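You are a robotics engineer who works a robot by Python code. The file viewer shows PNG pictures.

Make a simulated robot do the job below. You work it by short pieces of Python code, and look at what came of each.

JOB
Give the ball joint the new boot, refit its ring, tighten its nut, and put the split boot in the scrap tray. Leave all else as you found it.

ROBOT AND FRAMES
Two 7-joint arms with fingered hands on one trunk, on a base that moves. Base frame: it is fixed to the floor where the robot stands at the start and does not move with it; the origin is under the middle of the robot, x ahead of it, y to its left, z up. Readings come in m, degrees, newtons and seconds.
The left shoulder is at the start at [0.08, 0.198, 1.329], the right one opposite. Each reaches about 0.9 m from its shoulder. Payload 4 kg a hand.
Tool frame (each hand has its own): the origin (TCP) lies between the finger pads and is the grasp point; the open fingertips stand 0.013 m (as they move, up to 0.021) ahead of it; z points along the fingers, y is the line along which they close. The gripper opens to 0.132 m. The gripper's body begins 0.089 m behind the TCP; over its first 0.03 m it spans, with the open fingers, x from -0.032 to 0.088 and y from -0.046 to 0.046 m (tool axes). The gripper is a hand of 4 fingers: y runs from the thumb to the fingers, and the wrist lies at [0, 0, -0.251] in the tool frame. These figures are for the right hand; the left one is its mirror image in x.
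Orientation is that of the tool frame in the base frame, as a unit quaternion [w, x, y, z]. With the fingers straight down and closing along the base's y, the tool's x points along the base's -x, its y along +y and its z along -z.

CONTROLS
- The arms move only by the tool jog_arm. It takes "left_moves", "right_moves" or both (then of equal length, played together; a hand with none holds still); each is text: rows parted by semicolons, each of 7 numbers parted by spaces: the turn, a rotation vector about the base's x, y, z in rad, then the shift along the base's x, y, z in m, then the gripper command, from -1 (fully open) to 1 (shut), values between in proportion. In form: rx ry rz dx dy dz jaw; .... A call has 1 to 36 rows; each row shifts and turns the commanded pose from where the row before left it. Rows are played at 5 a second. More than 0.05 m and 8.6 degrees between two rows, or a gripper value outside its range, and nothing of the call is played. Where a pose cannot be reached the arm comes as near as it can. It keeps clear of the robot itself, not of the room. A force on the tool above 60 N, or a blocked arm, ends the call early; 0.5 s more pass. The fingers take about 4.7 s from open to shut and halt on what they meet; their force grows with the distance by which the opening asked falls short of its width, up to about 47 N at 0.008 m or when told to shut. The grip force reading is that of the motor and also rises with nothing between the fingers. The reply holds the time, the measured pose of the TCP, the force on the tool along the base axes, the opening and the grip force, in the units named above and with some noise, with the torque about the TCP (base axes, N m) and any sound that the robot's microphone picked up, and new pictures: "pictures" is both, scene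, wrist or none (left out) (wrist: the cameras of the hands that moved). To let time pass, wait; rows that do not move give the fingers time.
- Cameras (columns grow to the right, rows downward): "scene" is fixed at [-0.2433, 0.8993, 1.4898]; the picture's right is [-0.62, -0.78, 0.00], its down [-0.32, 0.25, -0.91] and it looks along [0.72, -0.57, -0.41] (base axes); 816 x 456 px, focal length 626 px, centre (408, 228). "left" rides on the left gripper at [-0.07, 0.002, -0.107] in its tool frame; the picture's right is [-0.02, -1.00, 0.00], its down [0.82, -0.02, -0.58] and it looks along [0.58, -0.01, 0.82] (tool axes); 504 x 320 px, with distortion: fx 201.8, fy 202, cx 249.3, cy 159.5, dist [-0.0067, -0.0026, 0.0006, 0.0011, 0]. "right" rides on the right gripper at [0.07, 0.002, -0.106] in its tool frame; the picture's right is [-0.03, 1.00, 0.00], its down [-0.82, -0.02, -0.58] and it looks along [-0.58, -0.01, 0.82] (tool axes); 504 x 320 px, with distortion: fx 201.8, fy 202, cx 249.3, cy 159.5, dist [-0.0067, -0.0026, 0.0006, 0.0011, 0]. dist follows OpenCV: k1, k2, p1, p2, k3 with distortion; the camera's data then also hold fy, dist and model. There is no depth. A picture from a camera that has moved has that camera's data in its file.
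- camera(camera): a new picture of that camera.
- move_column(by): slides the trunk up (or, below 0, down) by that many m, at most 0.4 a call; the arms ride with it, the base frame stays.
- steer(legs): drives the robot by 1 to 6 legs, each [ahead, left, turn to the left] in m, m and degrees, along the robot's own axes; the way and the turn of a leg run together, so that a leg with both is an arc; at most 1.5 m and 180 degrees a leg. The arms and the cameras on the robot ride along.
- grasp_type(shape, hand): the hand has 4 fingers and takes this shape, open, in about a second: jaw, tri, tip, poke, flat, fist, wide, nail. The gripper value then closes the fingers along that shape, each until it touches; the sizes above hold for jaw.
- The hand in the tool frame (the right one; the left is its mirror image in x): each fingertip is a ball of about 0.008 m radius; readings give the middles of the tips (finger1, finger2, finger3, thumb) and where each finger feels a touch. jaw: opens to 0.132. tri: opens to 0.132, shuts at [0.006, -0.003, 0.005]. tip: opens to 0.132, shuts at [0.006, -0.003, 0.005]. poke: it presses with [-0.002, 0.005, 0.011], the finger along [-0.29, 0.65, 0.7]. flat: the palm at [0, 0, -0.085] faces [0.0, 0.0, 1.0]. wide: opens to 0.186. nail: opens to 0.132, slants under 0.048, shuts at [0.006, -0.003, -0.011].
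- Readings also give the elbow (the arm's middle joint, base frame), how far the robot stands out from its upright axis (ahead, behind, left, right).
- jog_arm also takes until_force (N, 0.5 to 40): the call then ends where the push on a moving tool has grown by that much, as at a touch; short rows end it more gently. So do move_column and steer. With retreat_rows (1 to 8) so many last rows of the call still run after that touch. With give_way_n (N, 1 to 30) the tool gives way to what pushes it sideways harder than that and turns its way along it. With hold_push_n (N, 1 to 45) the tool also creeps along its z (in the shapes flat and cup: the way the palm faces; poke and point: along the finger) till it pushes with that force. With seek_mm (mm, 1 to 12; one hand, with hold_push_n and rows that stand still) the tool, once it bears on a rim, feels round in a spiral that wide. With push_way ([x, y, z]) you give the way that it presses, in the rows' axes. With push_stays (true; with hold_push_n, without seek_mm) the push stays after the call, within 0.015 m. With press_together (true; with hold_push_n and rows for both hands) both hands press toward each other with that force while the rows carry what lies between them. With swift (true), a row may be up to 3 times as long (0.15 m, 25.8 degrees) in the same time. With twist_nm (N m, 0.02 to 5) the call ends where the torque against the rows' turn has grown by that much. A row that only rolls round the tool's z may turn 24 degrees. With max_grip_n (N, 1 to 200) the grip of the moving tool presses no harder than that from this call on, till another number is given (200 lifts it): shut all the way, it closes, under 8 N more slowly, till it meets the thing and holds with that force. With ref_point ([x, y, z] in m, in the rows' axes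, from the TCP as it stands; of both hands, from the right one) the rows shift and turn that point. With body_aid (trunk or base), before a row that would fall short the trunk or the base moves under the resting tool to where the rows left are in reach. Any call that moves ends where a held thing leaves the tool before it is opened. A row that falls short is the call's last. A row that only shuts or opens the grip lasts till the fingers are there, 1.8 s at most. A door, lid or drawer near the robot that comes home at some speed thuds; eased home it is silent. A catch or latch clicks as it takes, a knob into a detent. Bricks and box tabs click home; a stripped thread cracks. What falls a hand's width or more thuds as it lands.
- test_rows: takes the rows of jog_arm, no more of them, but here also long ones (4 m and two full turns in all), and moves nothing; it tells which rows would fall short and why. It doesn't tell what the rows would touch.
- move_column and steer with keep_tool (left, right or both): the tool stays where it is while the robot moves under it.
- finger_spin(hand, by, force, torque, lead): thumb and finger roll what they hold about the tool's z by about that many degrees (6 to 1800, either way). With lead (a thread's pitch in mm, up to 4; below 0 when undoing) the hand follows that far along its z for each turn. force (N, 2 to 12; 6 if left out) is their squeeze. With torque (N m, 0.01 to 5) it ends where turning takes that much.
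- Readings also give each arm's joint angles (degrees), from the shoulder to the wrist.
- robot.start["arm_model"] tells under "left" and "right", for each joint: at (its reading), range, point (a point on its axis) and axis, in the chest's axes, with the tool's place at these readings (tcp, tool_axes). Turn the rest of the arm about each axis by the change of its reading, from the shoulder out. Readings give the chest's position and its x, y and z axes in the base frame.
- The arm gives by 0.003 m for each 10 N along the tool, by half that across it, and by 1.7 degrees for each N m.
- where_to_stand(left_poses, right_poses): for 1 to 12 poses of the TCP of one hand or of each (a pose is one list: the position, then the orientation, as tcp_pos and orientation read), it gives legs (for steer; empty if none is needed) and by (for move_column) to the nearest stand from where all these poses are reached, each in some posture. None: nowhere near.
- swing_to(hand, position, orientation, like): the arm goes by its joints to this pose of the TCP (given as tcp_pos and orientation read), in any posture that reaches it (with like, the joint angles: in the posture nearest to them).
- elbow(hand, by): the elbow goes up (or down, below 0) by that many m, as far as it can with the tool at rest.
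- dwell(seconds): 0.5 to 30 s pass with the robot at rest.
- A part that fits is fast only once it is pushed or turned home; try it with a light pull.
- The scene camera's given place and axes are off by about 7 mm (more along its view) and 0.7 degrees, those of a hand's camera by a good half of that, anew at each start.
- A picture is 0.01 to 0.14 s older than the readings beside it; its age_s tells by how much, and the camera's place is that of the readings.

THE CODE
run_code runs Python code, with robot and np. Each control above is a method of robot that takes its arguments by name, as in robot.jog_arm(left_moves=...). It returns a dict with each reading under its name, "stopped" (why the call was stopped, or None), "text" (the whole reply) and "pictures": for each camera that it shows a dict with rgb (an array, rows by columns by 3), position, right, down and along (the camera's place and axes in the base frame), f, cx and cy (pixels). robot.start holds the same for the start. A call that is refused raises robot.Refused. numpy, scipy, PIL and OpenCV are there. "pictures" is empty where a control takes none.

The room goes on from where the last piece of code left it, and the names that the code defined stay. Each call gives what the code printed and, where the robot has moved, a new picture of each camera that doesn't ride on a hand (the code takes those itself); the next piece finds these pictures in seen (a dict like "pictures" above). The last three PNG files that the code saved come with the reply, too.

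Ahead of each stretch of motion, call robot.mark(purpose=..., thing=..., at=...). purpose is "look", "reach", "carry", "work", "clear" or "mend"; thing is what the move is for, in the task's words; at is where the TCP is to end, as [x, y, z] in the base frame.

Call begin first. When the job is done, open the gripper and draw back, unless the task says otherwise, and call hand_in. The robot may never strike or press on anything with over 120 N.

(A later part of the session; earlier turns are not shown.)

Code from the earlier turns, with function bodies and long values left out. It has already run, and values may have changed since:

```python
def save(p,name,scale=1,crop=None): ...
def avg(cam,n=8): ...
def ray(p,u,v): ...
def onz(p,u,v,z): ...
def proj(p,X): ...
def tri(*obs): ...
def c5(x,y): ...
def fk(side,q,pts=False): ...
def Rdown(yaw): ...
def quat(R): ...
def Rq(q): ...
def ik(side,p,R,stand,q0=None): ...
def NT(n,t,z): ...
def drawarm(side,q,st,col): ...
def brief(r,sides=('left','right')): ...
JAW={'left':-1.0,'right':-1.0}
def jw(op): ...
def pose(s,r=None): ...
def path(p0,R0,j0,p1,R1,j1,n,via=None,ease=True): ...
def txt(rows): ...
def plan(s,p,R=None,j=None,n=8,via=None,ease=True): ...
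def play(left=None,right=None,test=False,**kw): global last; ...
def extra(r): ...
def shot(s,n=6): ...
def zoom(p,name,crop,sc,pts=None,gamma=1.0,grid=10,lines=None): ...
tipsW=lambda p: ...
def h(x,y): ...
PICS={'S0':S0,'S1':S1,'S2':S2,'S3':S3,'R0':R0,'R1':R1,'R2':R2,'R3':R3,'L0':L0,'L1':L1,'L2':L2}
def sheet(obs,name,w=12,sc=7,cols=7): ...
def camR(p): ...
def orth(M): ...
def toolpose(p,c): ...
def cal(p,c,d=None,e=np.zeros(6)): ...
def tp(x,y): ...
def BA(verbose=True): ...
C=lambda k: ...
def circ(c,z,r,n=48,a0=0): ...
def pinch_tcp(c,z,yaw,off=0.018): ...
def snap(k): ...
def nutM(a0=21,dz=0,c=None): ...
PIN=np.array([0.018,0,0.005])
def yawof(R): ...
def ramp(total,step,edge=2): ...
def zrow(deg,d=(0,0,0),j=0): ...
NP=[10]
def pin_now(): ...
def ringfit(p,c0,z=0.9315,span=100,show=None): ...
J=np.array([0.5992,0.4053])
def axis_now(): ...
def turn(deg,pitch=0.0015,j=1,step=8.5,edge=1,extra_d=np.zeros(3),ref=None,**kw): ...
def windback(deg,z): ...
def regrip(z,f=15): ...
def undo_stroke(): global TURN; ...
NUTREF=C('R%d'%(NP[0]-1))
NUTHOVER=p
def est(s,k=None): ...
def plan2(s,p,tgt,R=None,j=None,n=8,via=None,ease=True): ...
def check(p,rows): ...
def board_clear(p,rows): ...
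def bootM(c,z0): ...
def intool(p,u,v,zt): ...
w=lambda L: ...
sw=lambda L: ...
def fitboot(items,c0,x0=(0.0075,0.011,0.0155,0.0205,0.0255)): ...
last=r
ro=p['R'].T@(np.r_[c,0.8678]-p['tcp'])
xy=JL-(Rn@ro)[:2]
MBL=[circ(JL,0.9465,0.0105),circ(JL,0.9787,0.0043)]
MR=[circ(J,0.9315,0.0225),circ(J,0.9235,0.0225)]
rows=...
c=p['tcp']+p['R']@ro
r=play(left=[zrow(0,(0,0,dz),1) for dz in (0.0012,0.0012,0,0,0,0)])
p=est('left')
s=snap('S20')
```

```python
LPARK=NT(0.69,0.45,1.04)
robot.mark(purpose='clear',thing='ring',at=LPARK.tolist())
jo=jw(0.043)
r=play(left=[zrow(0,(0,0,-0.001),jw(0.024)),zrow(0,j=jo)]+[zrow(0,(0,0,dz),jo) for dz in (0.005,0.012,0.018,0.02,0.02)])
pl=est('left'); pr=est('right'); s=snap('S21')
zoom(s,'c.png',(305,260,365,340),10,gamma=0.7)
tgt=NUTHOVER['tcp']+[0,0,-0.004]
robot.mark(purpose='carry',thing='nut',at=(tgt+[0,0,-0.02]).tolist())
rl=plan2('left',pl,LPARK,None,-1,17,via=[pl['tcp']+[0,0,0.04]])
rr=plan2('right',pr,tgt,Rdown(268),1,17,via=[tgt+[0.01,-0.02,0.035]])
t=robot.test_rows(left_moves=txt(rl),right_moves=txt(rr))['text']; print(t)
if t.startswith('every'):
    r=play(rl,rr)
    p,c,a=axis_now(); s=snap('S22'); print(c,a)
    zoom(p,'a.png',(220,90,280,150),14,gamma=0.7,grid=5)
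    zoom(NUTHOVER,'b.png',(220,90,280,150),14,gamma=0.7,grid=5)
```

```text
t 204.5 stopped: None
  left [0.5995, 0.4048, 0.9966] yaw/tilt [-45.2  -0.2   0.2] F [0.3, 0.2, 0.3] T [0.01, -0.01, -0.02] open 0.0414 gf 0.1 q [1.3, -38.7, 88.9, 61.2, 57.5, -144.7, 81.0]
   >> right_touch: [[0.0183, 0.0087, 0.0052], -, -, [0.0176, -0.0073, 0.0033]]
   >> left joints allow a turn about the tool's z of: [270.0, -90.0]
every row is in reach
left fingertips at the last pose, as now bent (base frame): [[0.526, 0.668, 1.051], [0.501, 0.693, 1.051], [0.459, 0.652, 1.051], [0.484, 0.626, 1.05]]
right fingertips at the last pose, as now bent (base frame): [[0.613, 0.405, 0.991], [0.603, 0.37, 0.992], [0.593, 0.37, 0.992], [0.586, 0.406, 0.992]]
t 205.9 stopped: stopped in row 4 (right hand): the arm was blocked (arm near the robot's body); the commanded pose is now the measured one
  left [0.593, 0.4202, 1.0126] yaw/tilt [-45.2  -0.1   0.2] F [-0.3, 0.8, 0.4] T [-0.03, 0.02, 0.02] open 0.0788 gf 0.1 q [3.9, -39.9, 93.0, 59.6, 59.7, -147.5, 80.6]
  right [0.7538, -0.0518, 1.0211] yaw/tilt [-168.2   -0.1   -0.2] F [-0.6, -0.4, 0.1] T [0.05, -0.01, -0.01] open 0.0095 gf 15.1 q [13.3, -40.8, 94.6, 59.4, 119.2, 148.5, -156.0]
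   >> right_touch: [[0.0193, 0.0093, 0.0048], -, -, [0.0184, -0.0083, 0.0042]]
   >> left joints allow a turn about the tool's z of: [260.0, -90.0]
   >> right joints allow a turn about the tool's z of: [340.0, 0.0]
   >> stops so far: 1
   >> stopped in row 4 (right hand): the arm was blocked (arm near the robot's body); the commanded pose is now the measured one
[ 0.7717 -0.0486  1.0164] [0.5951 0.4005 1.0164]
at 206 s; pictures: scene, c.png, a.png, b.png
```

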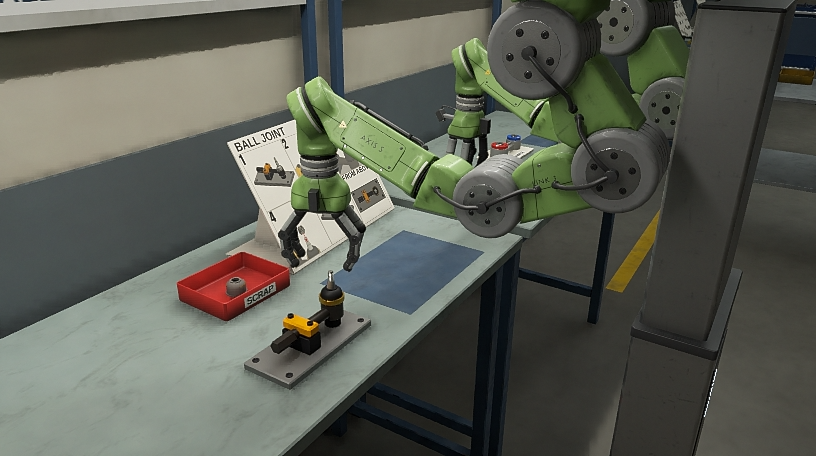

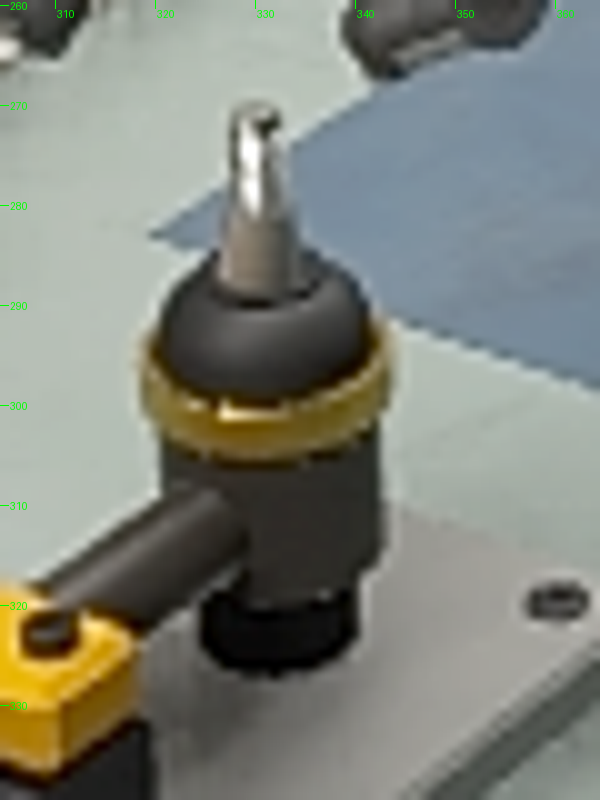

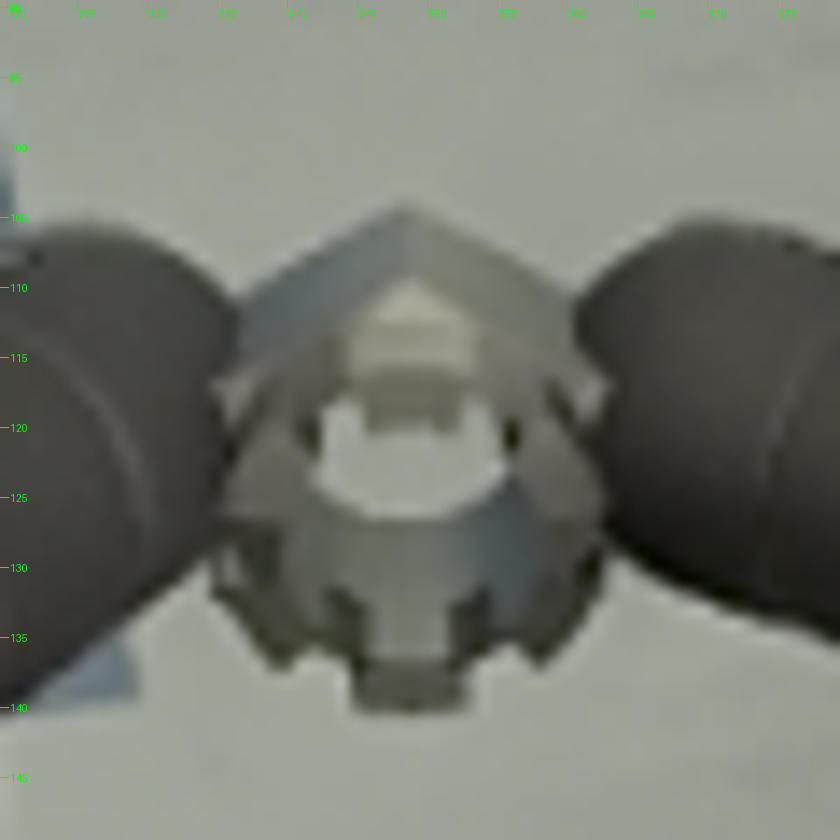

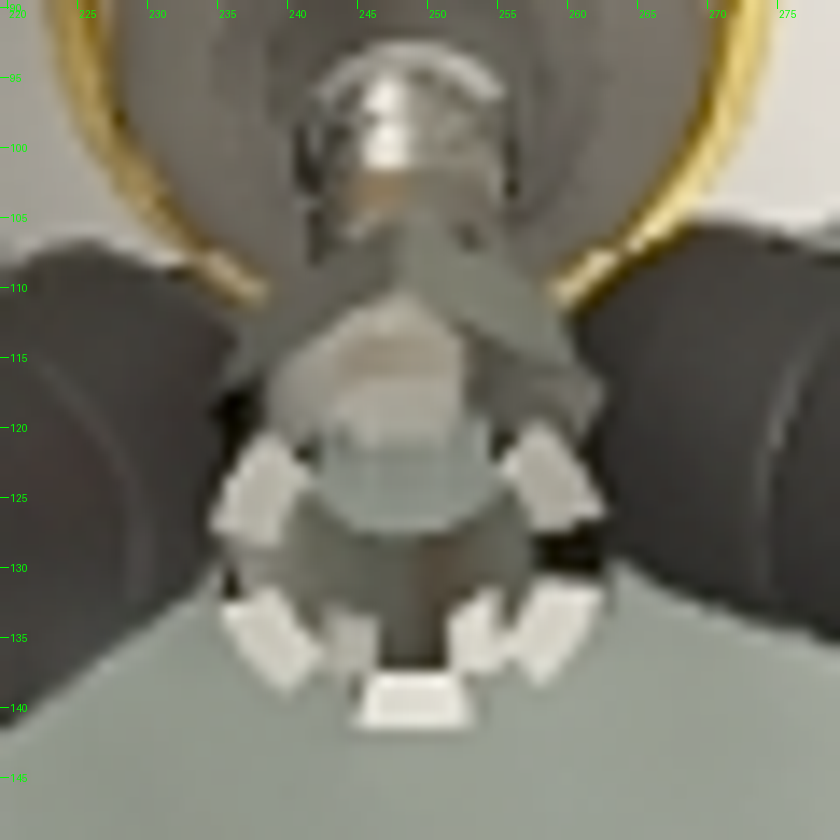

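```python
JAW['left']=jw(0.079)
pl=est('left'); pr=est('right')
LPARK=NT(0.72,0.45,1.04)
rl=plan2('left',pl,LPARK,None,-1,17,via=[NT(0.76,0.28,1.03)])
rr=plan2('right',pr,tgt,Rdown(266),1,17,via=[NT(0.80,-0.2,1.015),tgt+[0.03,-0.03,0.025]])
t=robot.test_rows(left_moves=txt(rl),right_moves=txt(rr))['text']; print(t)
if t.startswith('every'):
    r=play(rl,rr)
    p,c,a=axis_now(); s=snap('S22'); print(c,a)
    zoom(p,'a.png',(215,55,285,150),10,gamma=0.7,grid=5)
    zoom(NUTHOVER,'b.png',(215,55,285,150),10,gamma=0.7,grid=5)
    zoom(s,'c.png',(300,240,360,310),12,gamma=0.8)
```

```text
every row is in reach
left fingertips at the last pose, as now bent (base frame): [[0.566, 0.689, 1.036], [0.541, 0.714, 1.036], [0.477, 0.651, 1.036], [0.503, 0.627, 1.036]]
right fingertips at the last pose, as now bent (base frame): [[0.614, 0.405, 0.991], [0.602, 0.37, 0.992], [0.592, 0.371, 0.992], [0.587, 0.408, 0.992]]
t 210.6 stopped: None
  left [0.5207, 0.6687, 1.0416] yaw/tilt [-45.2  -0.1   0.1] F [0.8, 0.7, 0.2] T [0.0, -0.03, -0.02] open 0.1314 gf 0.1 q [37.9, -3.7, 77.2, 39.6, 60.5, -148.3, 47.4]
  right [0.5979, 0.3886, 0.9972] yaw/tilt [-94.   -0.1   0.2] F [0.6, -0.4, -0.5] T [-0.02, -0.01, 0.05] open 0.0095 gf 15.2 q [-48.9, 11.4, 63.1, 28.9, 133.5, 129.1, -153.7]
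   >> right_touch: [[0.0193, 0.0087, 0.0052], -, -, [0.019, -0.0079, 0.0038]]
   >> left joints allow a turn about the tool's z of: [230.0, -130.0]
   >> right joints allow a turn about the tool's z of: [350.0, -20.0]
   >> stops so far: 1
[0.5997 0.4067 0.9926] [0.5995 0.4048 0.9926]
at 211 s; pictures: scene, a.png, b.png, c.png
```

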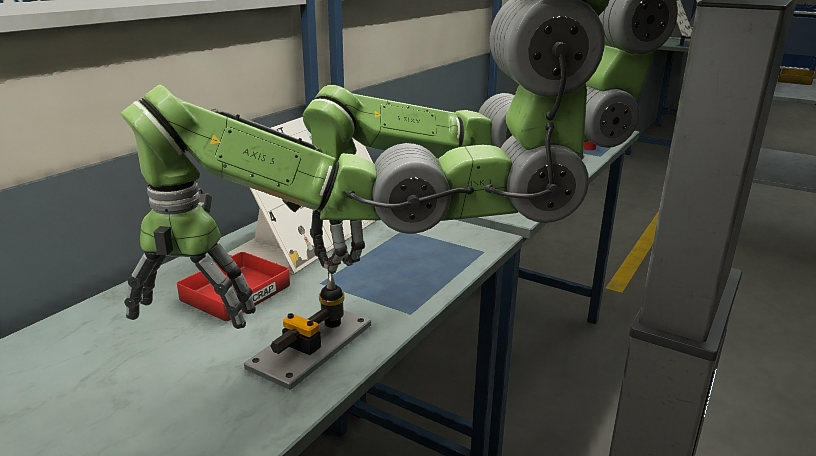

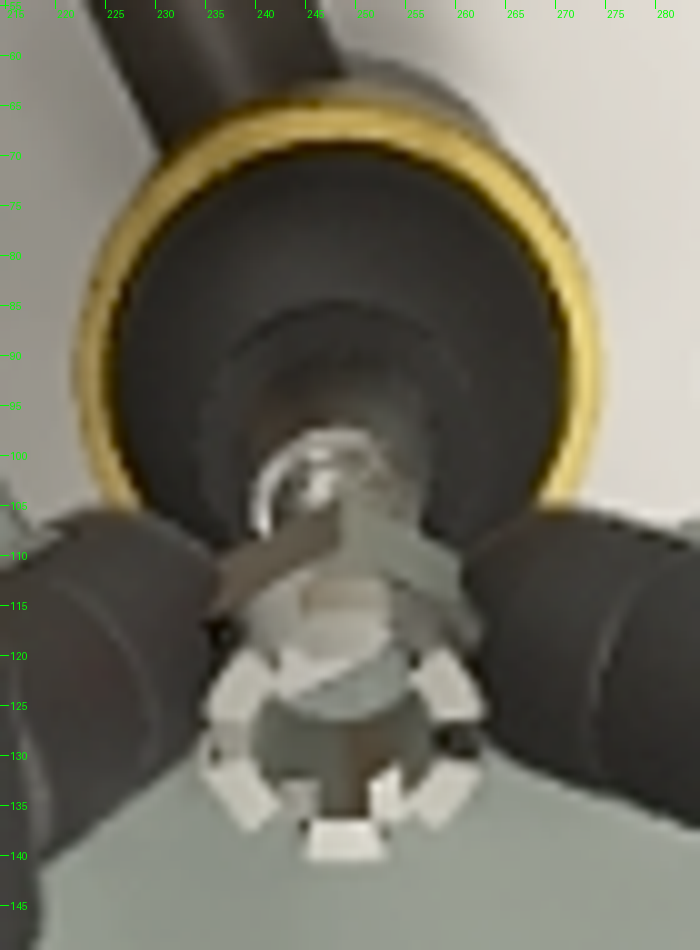

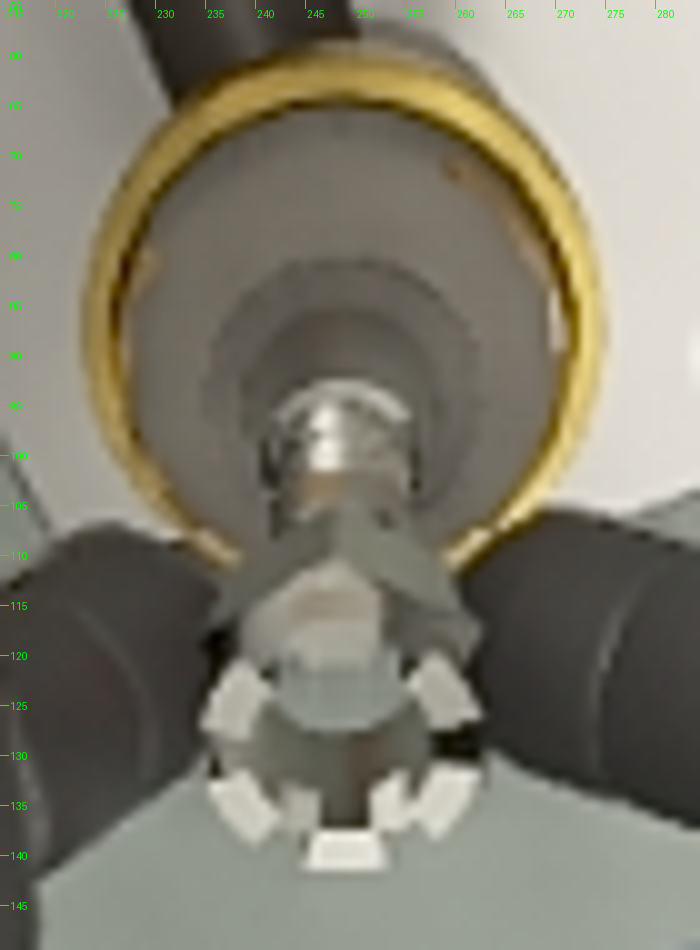

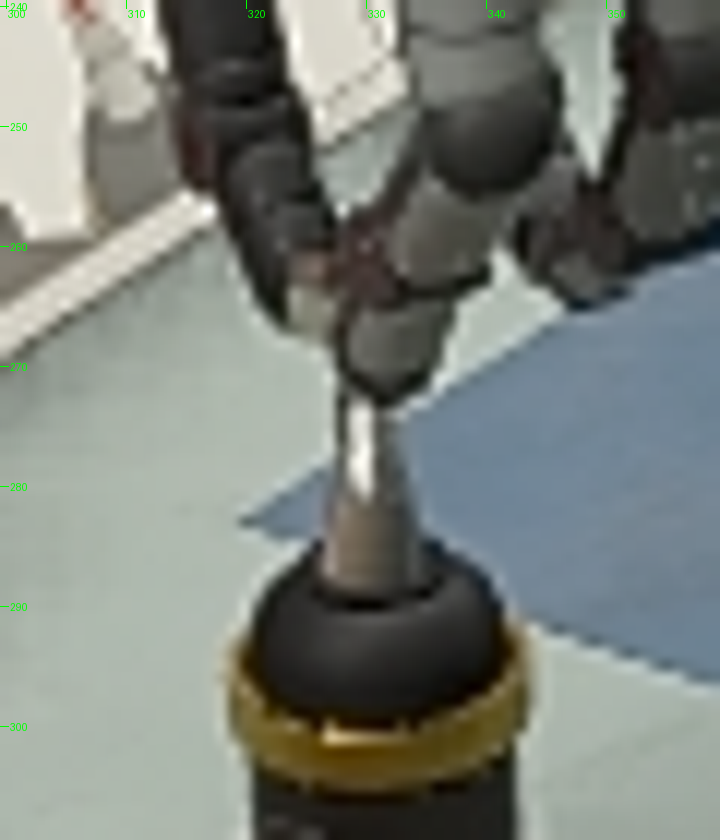

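```python
def axis_in_tool(p):
    pin=p['tcp']+p['R']@PIN; return p['R'].T@(np.r_[ringfit(p,J),pin[2]]-p['tcp'])+[0.0009,0,0]
AREF=axis_in_tool(NUTREF); print(AREF,axis_in_tool(NUTHOVER),axis_in_tool(p))
d=p['R']@(axis_in_tool(p)-AREF); d[2]=0; print(d)
r=play(right=[zrow(0,d*0.4+[0,0,-0.0025],1),zrow(0,d*0.4+[0,0,-0.0025],1),zrow(0,[0,0,-0.0012],1)])
p,c,a=axis_now(); print(c,a,axis_in_tool(p))
zoom(p,'a.png',(215,55,285,150),10,gamma=0.7,grid=5)
```

```text
[0.0181 0.0006 0.005 ] [0.0183 0.0003 0.005 ] [ 0.0161 -0.0001  0.005 ]
[-0.0009 -0.0019  0.    ]
t 211.6 stopped: None
  right [0.5984, 0.386, 0.9904] yaw/tilt [-94.   -0.1   0.2] F [0.3, 0.3, -0.9] T [-0.01, -0.03, -0.01] open 0.0095 gf 15.1 q [-48.8, 10.8, 62.6, 29.5, 134.1, 128.2, -153.2]
   >> right_touch: [[0.0193, 0.0084, 0.0053], -, -, [0.0194, -0.0083, 0.0037]]
   >> right joints allow a turn about the tool's z of: [350.0, -20.0]
   >> stops so far: 1
[0.5993 0.4043 0.9853] [0.5991 0.4046 0.9853] [ 0.0183 -0.0002  0.005 ]
at 212 s; pictures: scene, a.png
```

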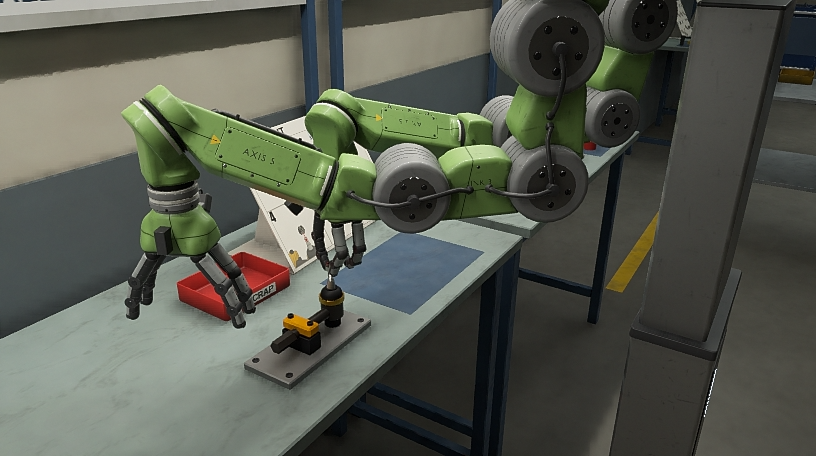

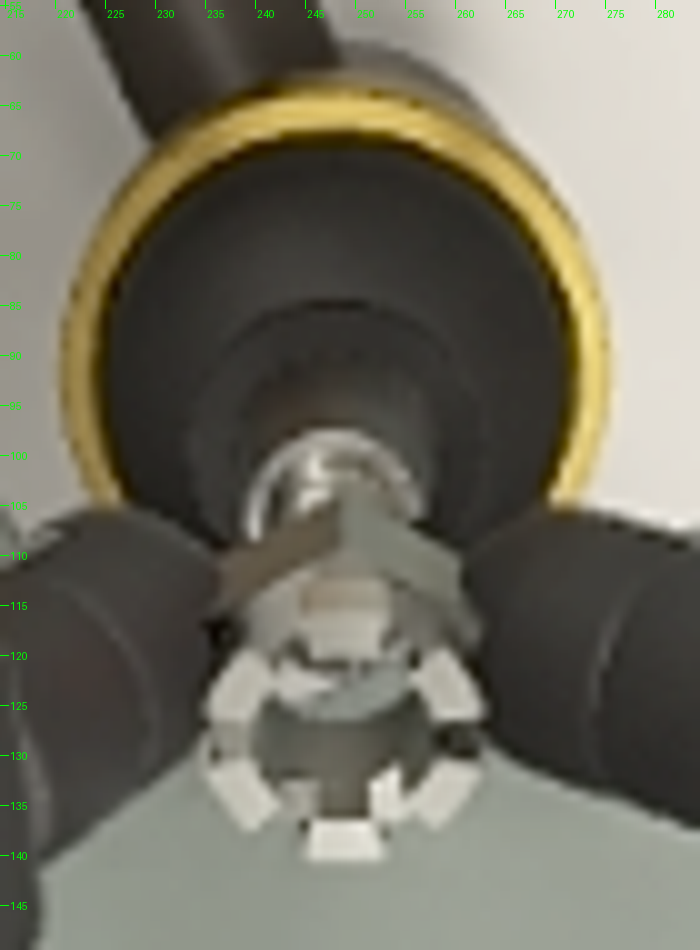

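```python
rows=[zrow(0,(-0.0004,0,-0.0008),1)]+[zrow(0,(0,0,-0.0012),1)]*14
r=play(right=rows,until_force=3)
p,c,a=axis_now(); s=snap('S22'); print(c,a,axis_in_tool(p))
zoom(p,'a.png',(215,55,285,150),10,gamma=0.7,grid=5)
zoom(s,'c.png',(300,250,360,310),12,gamma=0.8)
```

```text
t 214.6 stopped: stopped in row 12 (right hand): the force on the tool changed by as much as was asked; the commanded pose now lies on the row's line, as far along as the tool got
  right [0.5973, 0.3876, 0.9762] yaw/tilt [-94.   -0.1   0.2] F [1.8, 2.7, -3.1] T [-0.03, 0.0, -0.02] open 0.0095 gf 14.7 q [-49.0, 10.7, 60.7, 30.2, 135.3, 126.2, -151.8]
   >> right_touch: [[0.0182, 0.0096, 0.0053], -, -, [0.0181, -0.0086, 0.0043]]
   >> right joints allow a turn about the tool's z of: [340.0, -20.0]
   >> stops so far: 1
   >> stopped in row 12 (right hand): the force on the tool changed by as much as was asked; the commanded pose now lies on the row's line, as far along as the tool got
[0.5991 0.4063 0.9713] [0.5995 0.406  0.9713] [0.0177 0.0004 0.005 ]
at 215 s; pictures: scene, a.png, c.png
```

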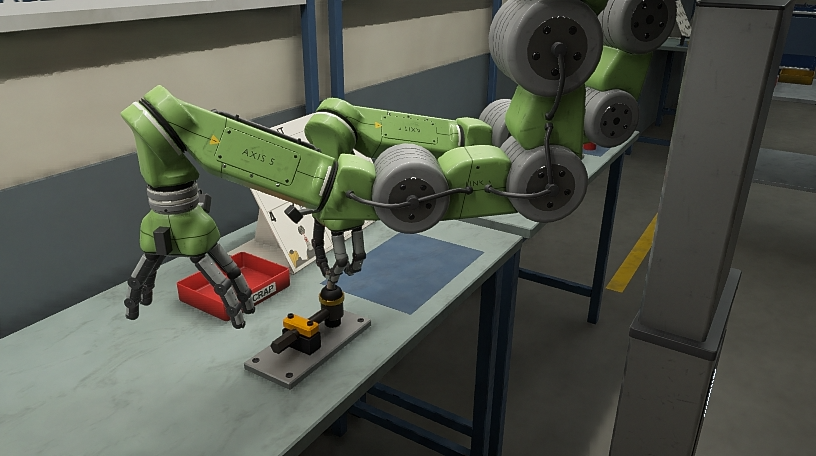

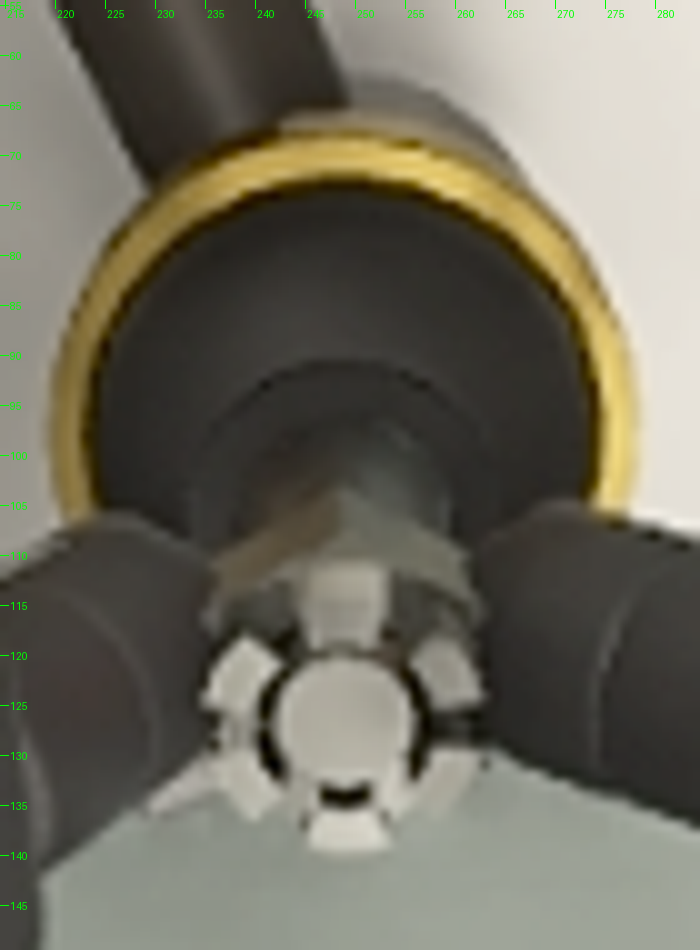

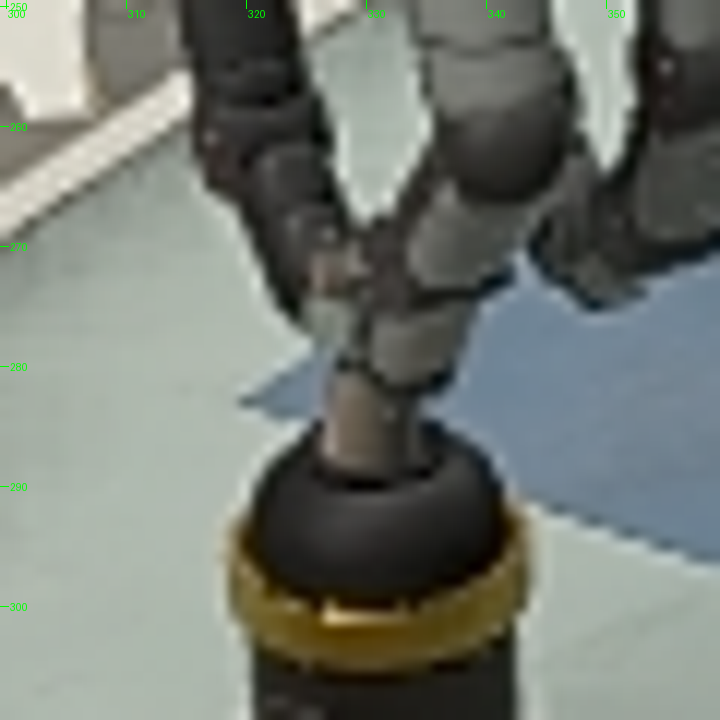

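```python
robot.mark(purpose='work',thing='nut',at=pinch_tcp(J,0.970,-34).tolist())
rows=[zrow(-300/36,np.array([0,0,-0.00125/36])+(np.array([0.0002,0.0003,-0.0025])/3 if i<3 else 0),1) for i in range(36)]
r=play(right=rows,ref_point=(a-p['tcp']).tolist(),twist_nm=0.25); DONE=300
p,c,a=axis_now(); s=snap('S22'); print(c,a,axis_in_tool(p))
zoom(p,'a.png',(215,55,285,150),10,gamma=0.7,grid=5)
zoom(s,'c.png',(300,250,360,310),12,gamma=0.8)
```

```text
t 222.2 stopped: None
  right [0.6131, 0.3951, 0.9749] yaw/tilt [-33.6   0.1   0.1] F [-1.9, 1.8, 0.2] T [-0.01, 0.01, 0.03] open 0.0097 gf 14.8 q [-47.5, 29.4, 15.0, 67.6, 121.8, 145.7, 132.8]
   >> right_touch: [[0.0186, 0.0093, 0.0052], -, -, [0.0194, -0.0072, 0.0052]]
   >> right joints allow a turn about the tool's z of: [40.0, -320.0]
   >> stops so far: 1
[0.5992 0.4052 0.9699] [0.5995 0.4054 0.9699] [0.0179 0.0003 0.005 ]
at 222 s; pictures: scene, a.png, c.png
```

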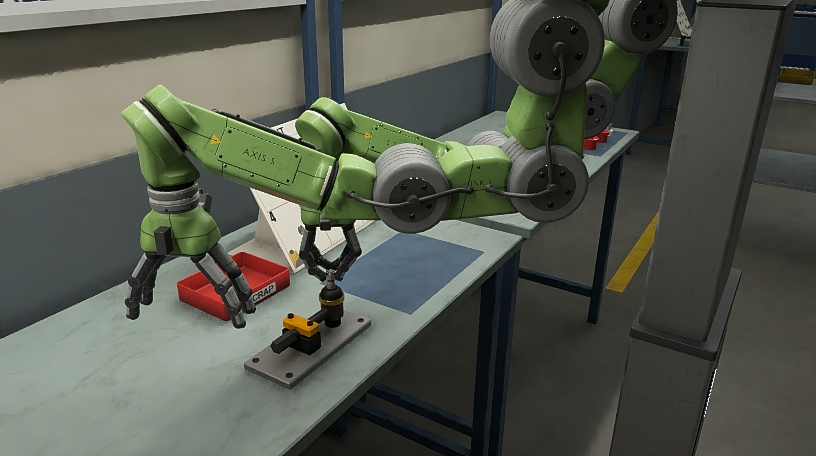

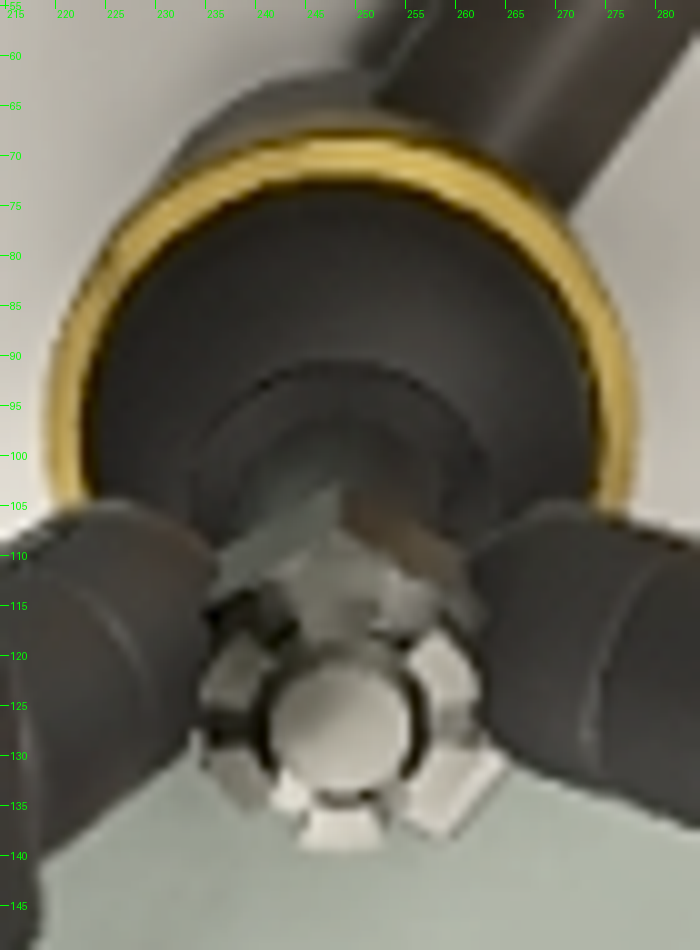

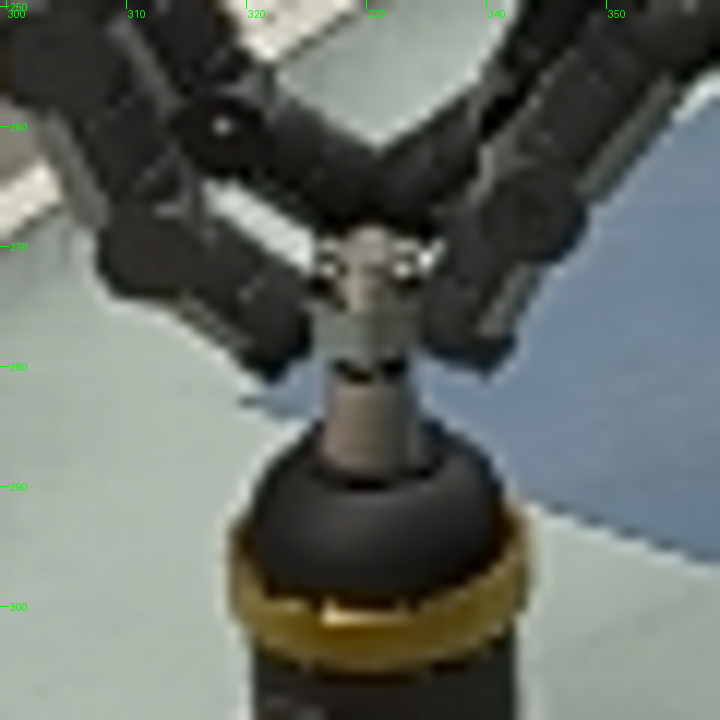

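```python
def do_stroke(f=15,tw=0.2):
    global DONE
    z=max(0.9713-0.0015*DONE/360,0.9658)
    r=windback(300,z)
    if r['stopped']: return False
    r=regrip(z,f)
    r=turn(-300,extra_d=np.array([0,0,-0.0008]),twist_nm=tw); DONE+=300
    p,c=pin_now(); print('DONE',DONE,c)
    return r['stopped'] is None
ok=do_stroke()
s=snap('S22')
zoom(PICS['R%d'%(NP[0]-3)],'b.png',(215,55,285,150),10,gamma=0.7,grid=5)
zoom(PICS['R%d'%(NP[0]-1)],'a.png',(215,55,285,150),10,gamma=0.7,grid=5)
zoom(s,'c.png',(300,250,360,310),12,gamma=0.8)
```

```text
shift [-0.0385  0.4549  0.1905]
t 227.2 stopped: None
  right [0.5975, 0.386, 0.9752] yaw/tilt [-93.9   0.   -0.2] F [0.1, 0.7, -0.3] T [-0.04, 0.01, -0.02] open 0.0302 gf 0.0 q [-48.8, 11.5, 58.4, 31.2, 135.3, 126.3, -152.1]
   >> right joints allow a turn about the tool's z of: [340.0, -20.0]
   >> stops so far: 1
  pinch [0.5991 0.4048 0.97  ] off [0.1529 0.5995 0.0408]
t 229.6 stopped: None
  right [0.5969, 0.3862, 0.9733] yaw/tilt [-94.    0.1  -0.2] F [-2.3, -0.5, 0.4] T [-0.02, 0.0, 0.04] open 0.0093 gf 15.6 q [-48.9, 11.4, 58.4, 31.3, 135.3, 126.3, -151.9]
   >> left_mean force: [0.06, -0.08, -0.01]
   >> right_mean force: [-0.23, 0.11, -0.03]
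   >> right_touch: [[0.0178, 0.0094, 0.004], -, -, [0.0174, -0.0064, 0.0048]]
   >> right joints allow a turn about the tool's z of: [340.0, -20.0]
   >> stops so far: 1
  pivot in tool [18.8302  1.0735  5.0001]
t 237.2 stopped: None
  right [0.6142, 0.3924, 0.9722] yaw/tilt [-33.7   0.4  -0.1] F [-1.5, -2.1, 1.7] T [0.03, 0.05, 0.05] open 0.0093 gf 15.1 q [-47.2, 29.6, 14.3, 66.9, 123.4, 144.0, 134.0]
   >> right_touch: [[0.0179, 0.0104, 0.0044], -, -, [0.0182, -0.0067, 0.005]]
   >> right joints allow a turn about the tool's z of: [40.0, -320.0]
   >> stops so far: 1
DONE 600 [0.5995 0.4029 0.9681]
at 237 s; pictures: scene, b.png, a.png, c.png
```

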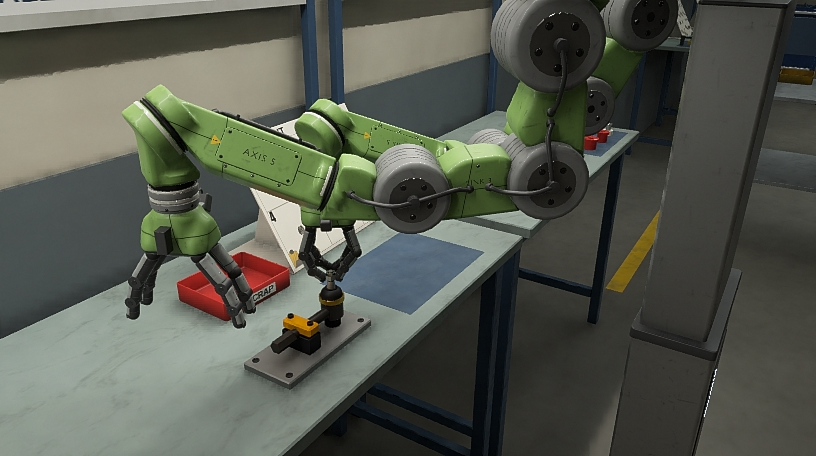

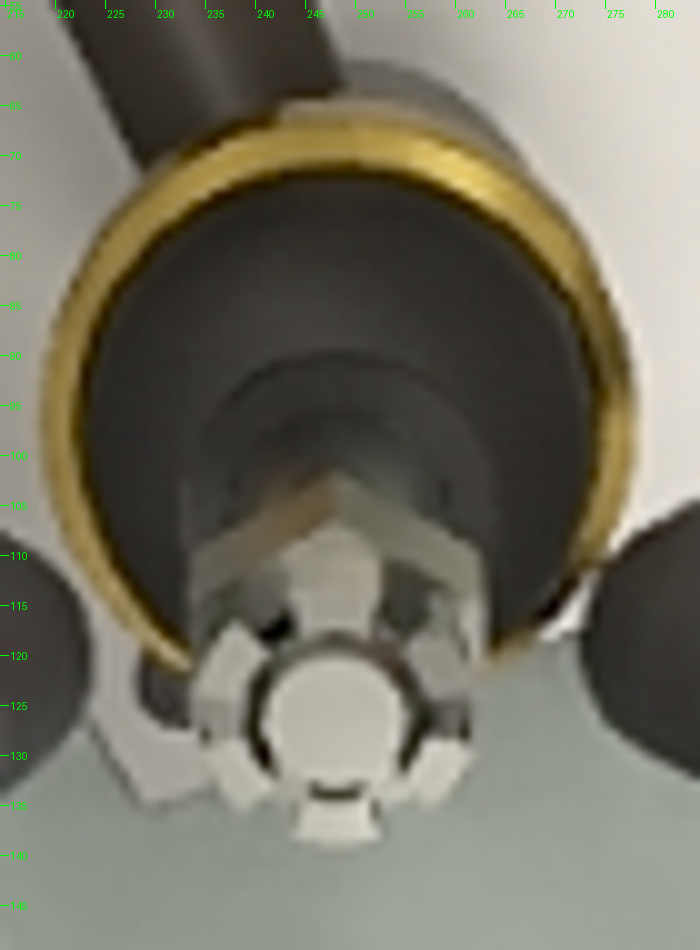

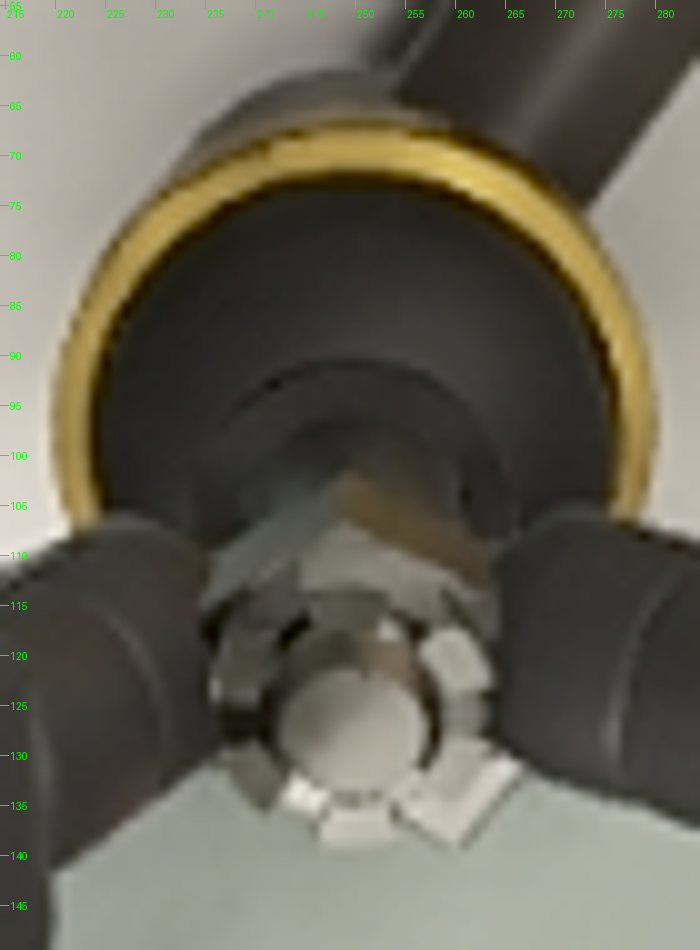

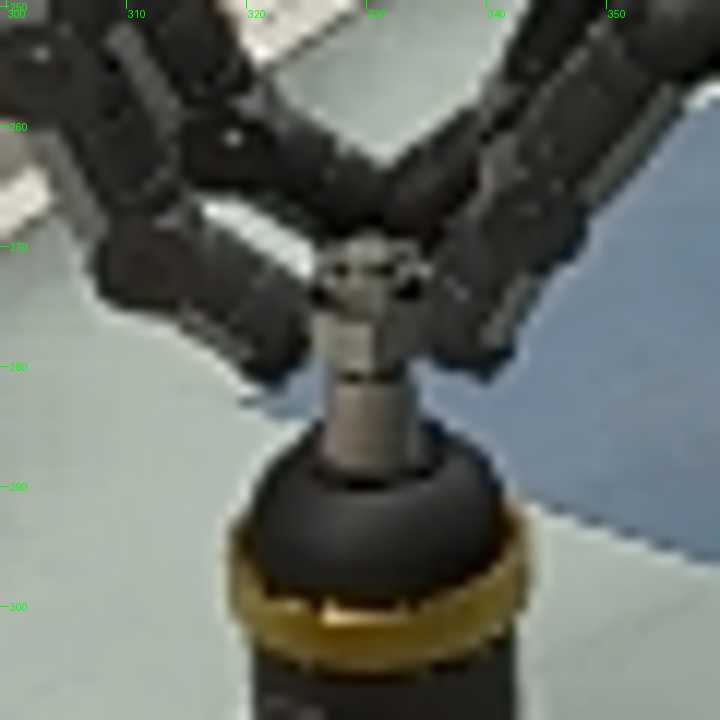

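```python
ok=do_stroke(15,0.18)
zoom(PICS['R%d'%(NP[0]-1)],'b.png',(215,55,285,150),10,gamma=0.7,grid=5)
if ok: ok=do_stroke(24,0.18)
s=snap('S22')
zoom(PICS['R%d'%(NP[0]-1)],'a.png',(215,55,285,150),10,gamma=0.7,grid=5)
zoom(s,'c.png',(300,250,360,310),12,gamma=0.8)
```

```text
shift [-0.2551  0.9833  1.1892]
t 242.2 stopped: None
  right [0.5983, 0.3859, 0.9725] yaw/tilt [-93.4   0.1   0.1] F [-0.1, -0.8, 0.2] T [0.02, -0.02, 0.02] open 0.0295 gf 0.0 q [-48.8, 12.0, 56.1, 33.9, 134.8, 127.3, -153.2]
   >> right joints allow a turn about the tool's z of: [340.0, -20.0]
   >> stops so far: 1
  pinch [0.5993 0.4049 0.9681] off [-0.2875  0.0715  0.7099]
t 244.3 stopped: None
  right [0.5981, 0.3861, 0.9724] yaw/tilt [-93.6   0.1  -0.1] F [-1.6, -0.4, 1.2] T [-0.02, 0.05, 0.06] open 0.017 gf 14.7 q [-48.7, 12.1, 55.9, 33.9, 134.9, 127.2, -153.0]
   >> left_mean force: [-0.13, 0.14, -0.23]
   >> right_mean force: [0.01, 0.06, 0.18]
   >> right_touch: [[0.0181, 0.0078, 0.0033], -, -, [0.019, -0.0085, 0.005]]
   >> right joints allow a turn about the tool's z of: [340.0, -20.0]
   >> stops so far: 1
  pivot in tool [17.8292  0.1076  5.0002]
t 251.9 stopped: None
  right [0.6143, 0.3953, 0.9722] yaw/tilt [-33.8   0.4   0.2] F [-4.1, -0.9, 3.6] T [0.01, 0.06, 0.09] open 0.0165 gf 15.3 q [-47.1, 30.3, 12.8, 67.7, 124.0, 143.4, 134.4]
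   >> right_touch: [[0.0187, 0.0081, 0.003], -, -, [0.0184, -0.0088, 0.004]]
   >> right joints allow a turn about the tool's z of: [40.0, -320.0]
   >> stops so far: 1
DONE 900 [0.6001 0.4056 0.9675]
  shift [-1.2537 -0.1231  1.1761]
t 257.3 stopped: None
  right [0.5965, 0.3869, 0.9726] yaw/tilt [-93.4  -0.1   0.1] F [0.3, 0.1, 0.5] T [-0.01, 0.01, 0.0] open 0.0284 gf 0.0 q [-49.0, 12.0, 54.7, 35.7, 134.3, 127.8, -153.3]
   >> right joints allow a turn about the tool's z of: [340.0, -20.0]
   >> stops so far: 1
  pinch [0.5977 0.4051 0.9675] off [ 1.3519 -0.0787  0.0795]
t 259.7 stopped: None
  right [0.5975, 0.3862, 0.9707] yaw/tilt [-93.7  -0.1  -0.1] F [1.2, 0.3, 0.1] T [-0.04, -0.02, -0.06] open 0.0108 gf 23.8 q [-48.9, 12.2, 54.5, 35.6, 134.3, 127.8, -153.1]
   >> right_touch: [[0.0171, 0.0086, 0.0045], -, -, [0.0179, -0.0087, 0.0028]]
   >> right joints allow a turn about the tool's z of: [340.0, -20.0]
   >> stops so far: 1
  pivot in tool [17.9781 -0.1255  5.0001]
t 267.4 stopped: None
  right [0.6134, 0.3951, 0.9687] yaw/tilt [-33.6   0.3   0.3] F [-0.5, -2.4, 2.4] T [0.01, 0.04, 0.01] open 0.0106 gf 23.8 q [-47.4, 30.5, 11.9, 68.2, 124.2, 142.9, 134.7]
   >> right_touch: [[0.0182, 0.0082, 0.0029], -, -, [0.0184, -0.0094, 0.0047]]
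   >> right joints allow a turn about the tool's z of: [40.0, -320.0]
   >> stops so far: 1
DONE 1200 [0.5983 0.4057 0.965 ]
at 267 s; pictures: scene, b.png, a.png, c.png
```

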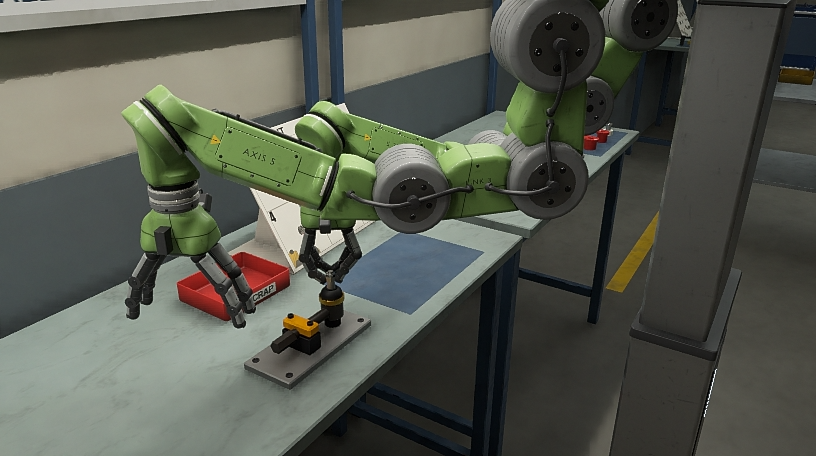

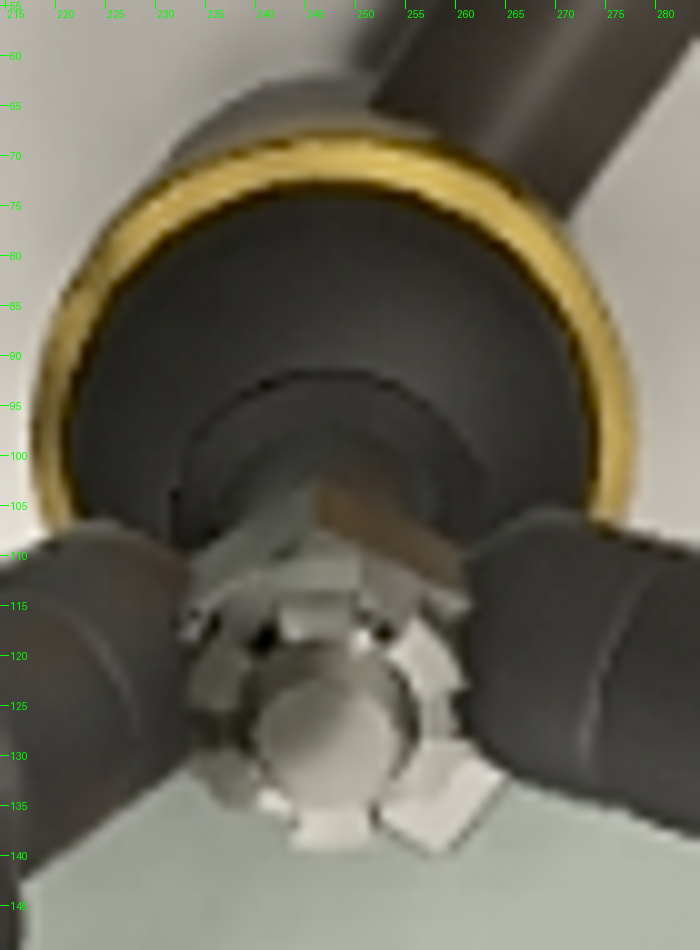

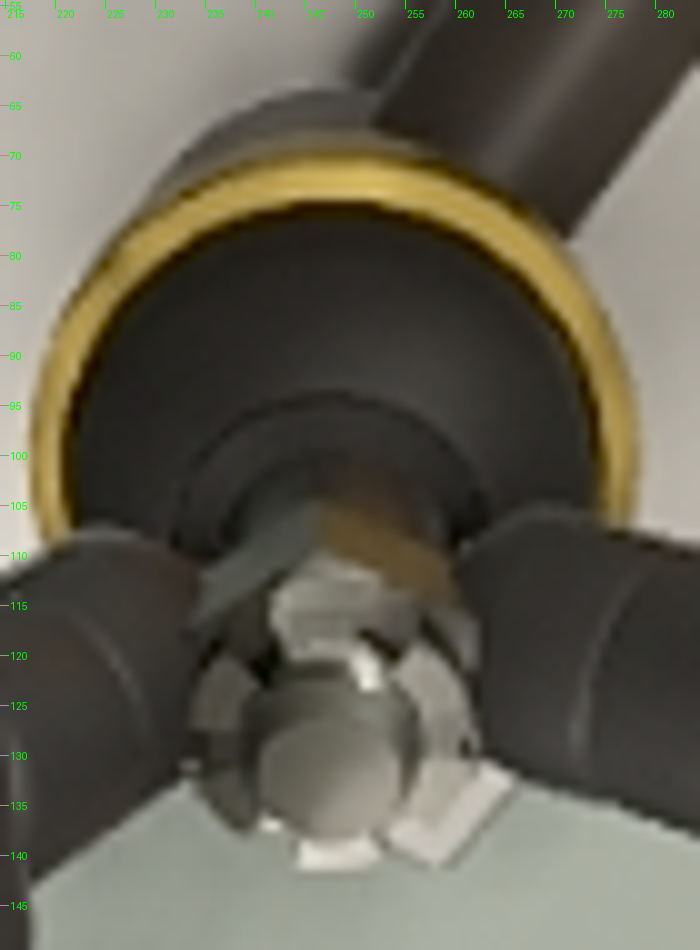

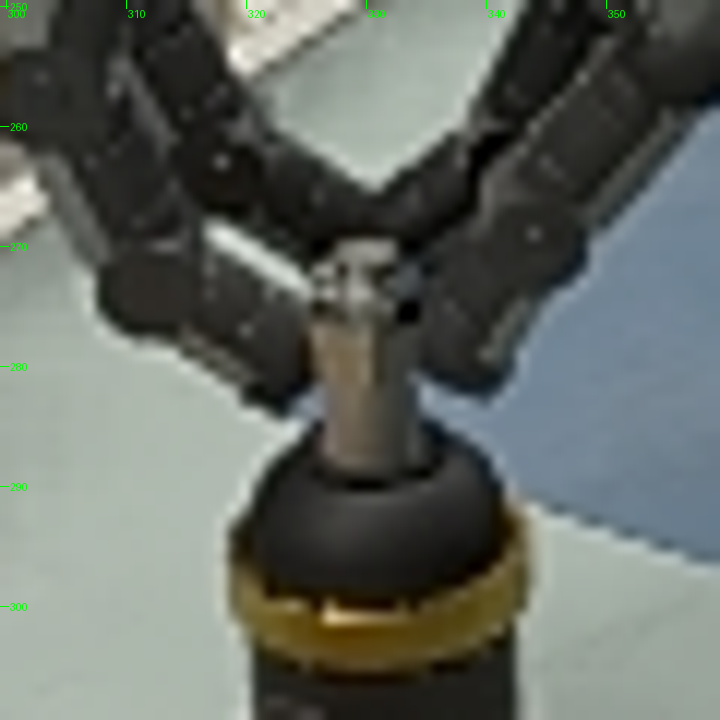

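```python
r=windback(300,0.9665)
r=regrip(0.9665,30)
Y0=yawof(pose('right')[1])
def nut_torque(r=None):
    r=r or last; R=pose('right',r)[1]; F=np.array(r.get('right_mean force',r['right_force'])); return (np.array(r['right_ft_torque'])-np.cross(R@PIN,F))[2]
r=turn(-204,step=6,twist_nm=0.15); print('turned',(Y0-yawof(pose('right')[1]))%360,'nut torque',nut_torque())
p,c,a=axis_now(); s=snap('S22'); print(c,a,axis_in_tool(p))
zoom(p,'a.png',(215,55,285,150),10,gamma=0.7,grid=5)
zoom(s,'c.png',(300,250,360,310),12,gamma=0.8)
```

```text
shift [ 0.046  -0.8439  2.1891]
t 272.5 stopped: None
  right [0.5984, 0.3858, 0.9701] yaw/tilt [-93.6   0.1   0.1] F [0.4, 0.4, -1.3] T [-0.03, -0.02, 0.02] open 0.0285 gf 0.1 q [-48.7, 12.2, 53.4, 36.8, 134.3, 128.2, -153.7]
   >> right joints allow a turn about the tool's z of: [340.0, -20.0]
   >> stops so far: 1
  pinch [0.5994 0.4044 0.9648] off [-0.3176  1.1664  1.7463]
t 274.6 stopped: None
  right [0.5979, 0.3859, 0.97] yaw/tilt [-93.7   0.1  -0.1] F [0.6, 0.2, 0.1] T [0.0, -0.01, 0.02] open 0.0106 gf 30.1 q [-48.7, 12.2, 53.4, 36.8, 134.2, 128.3, -153.6]
   >> right_touch: [[0.0176, 0.0083, 0.0044], -, -, [0.0195, -0.008, 0.004]]
   >> right joints allow a turn about the tool's z of: [340.0, -20.0]
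   >> stops so far: 1
  pivot in tool [19.1334  0.0605  4.9994]
t 282.1 stopped: None
  right [0.6074, 0.4221, 0.9694] yaw/tilt [62.7  0.1 -0.3] F [-1.6, -2.9, -0.1] T [0.02, -0.02, 0.01] open 0.0102 gf 29.8 q [-49.2, 33.0, 17.5, 55.4, 129.8, 134.7, 46.2]
   >> right_touch: [[0.0174, 0.0082, 0.0037], -, -, [0.0192, -0.0098, 0.0043]]
   >> right joints allow a turn about the tool's z of: [130.0, -230.0]
   >> stops so far: 1
turned 203.5988769726132 nut torque 0.011648413362087951
[0.5992 0.4065 0.9645] [0.5986 0.4053 0.9645] [ 0.0194 -0.      0.005 ]
at 282 s; pictures: scene, a.png, c.png
```

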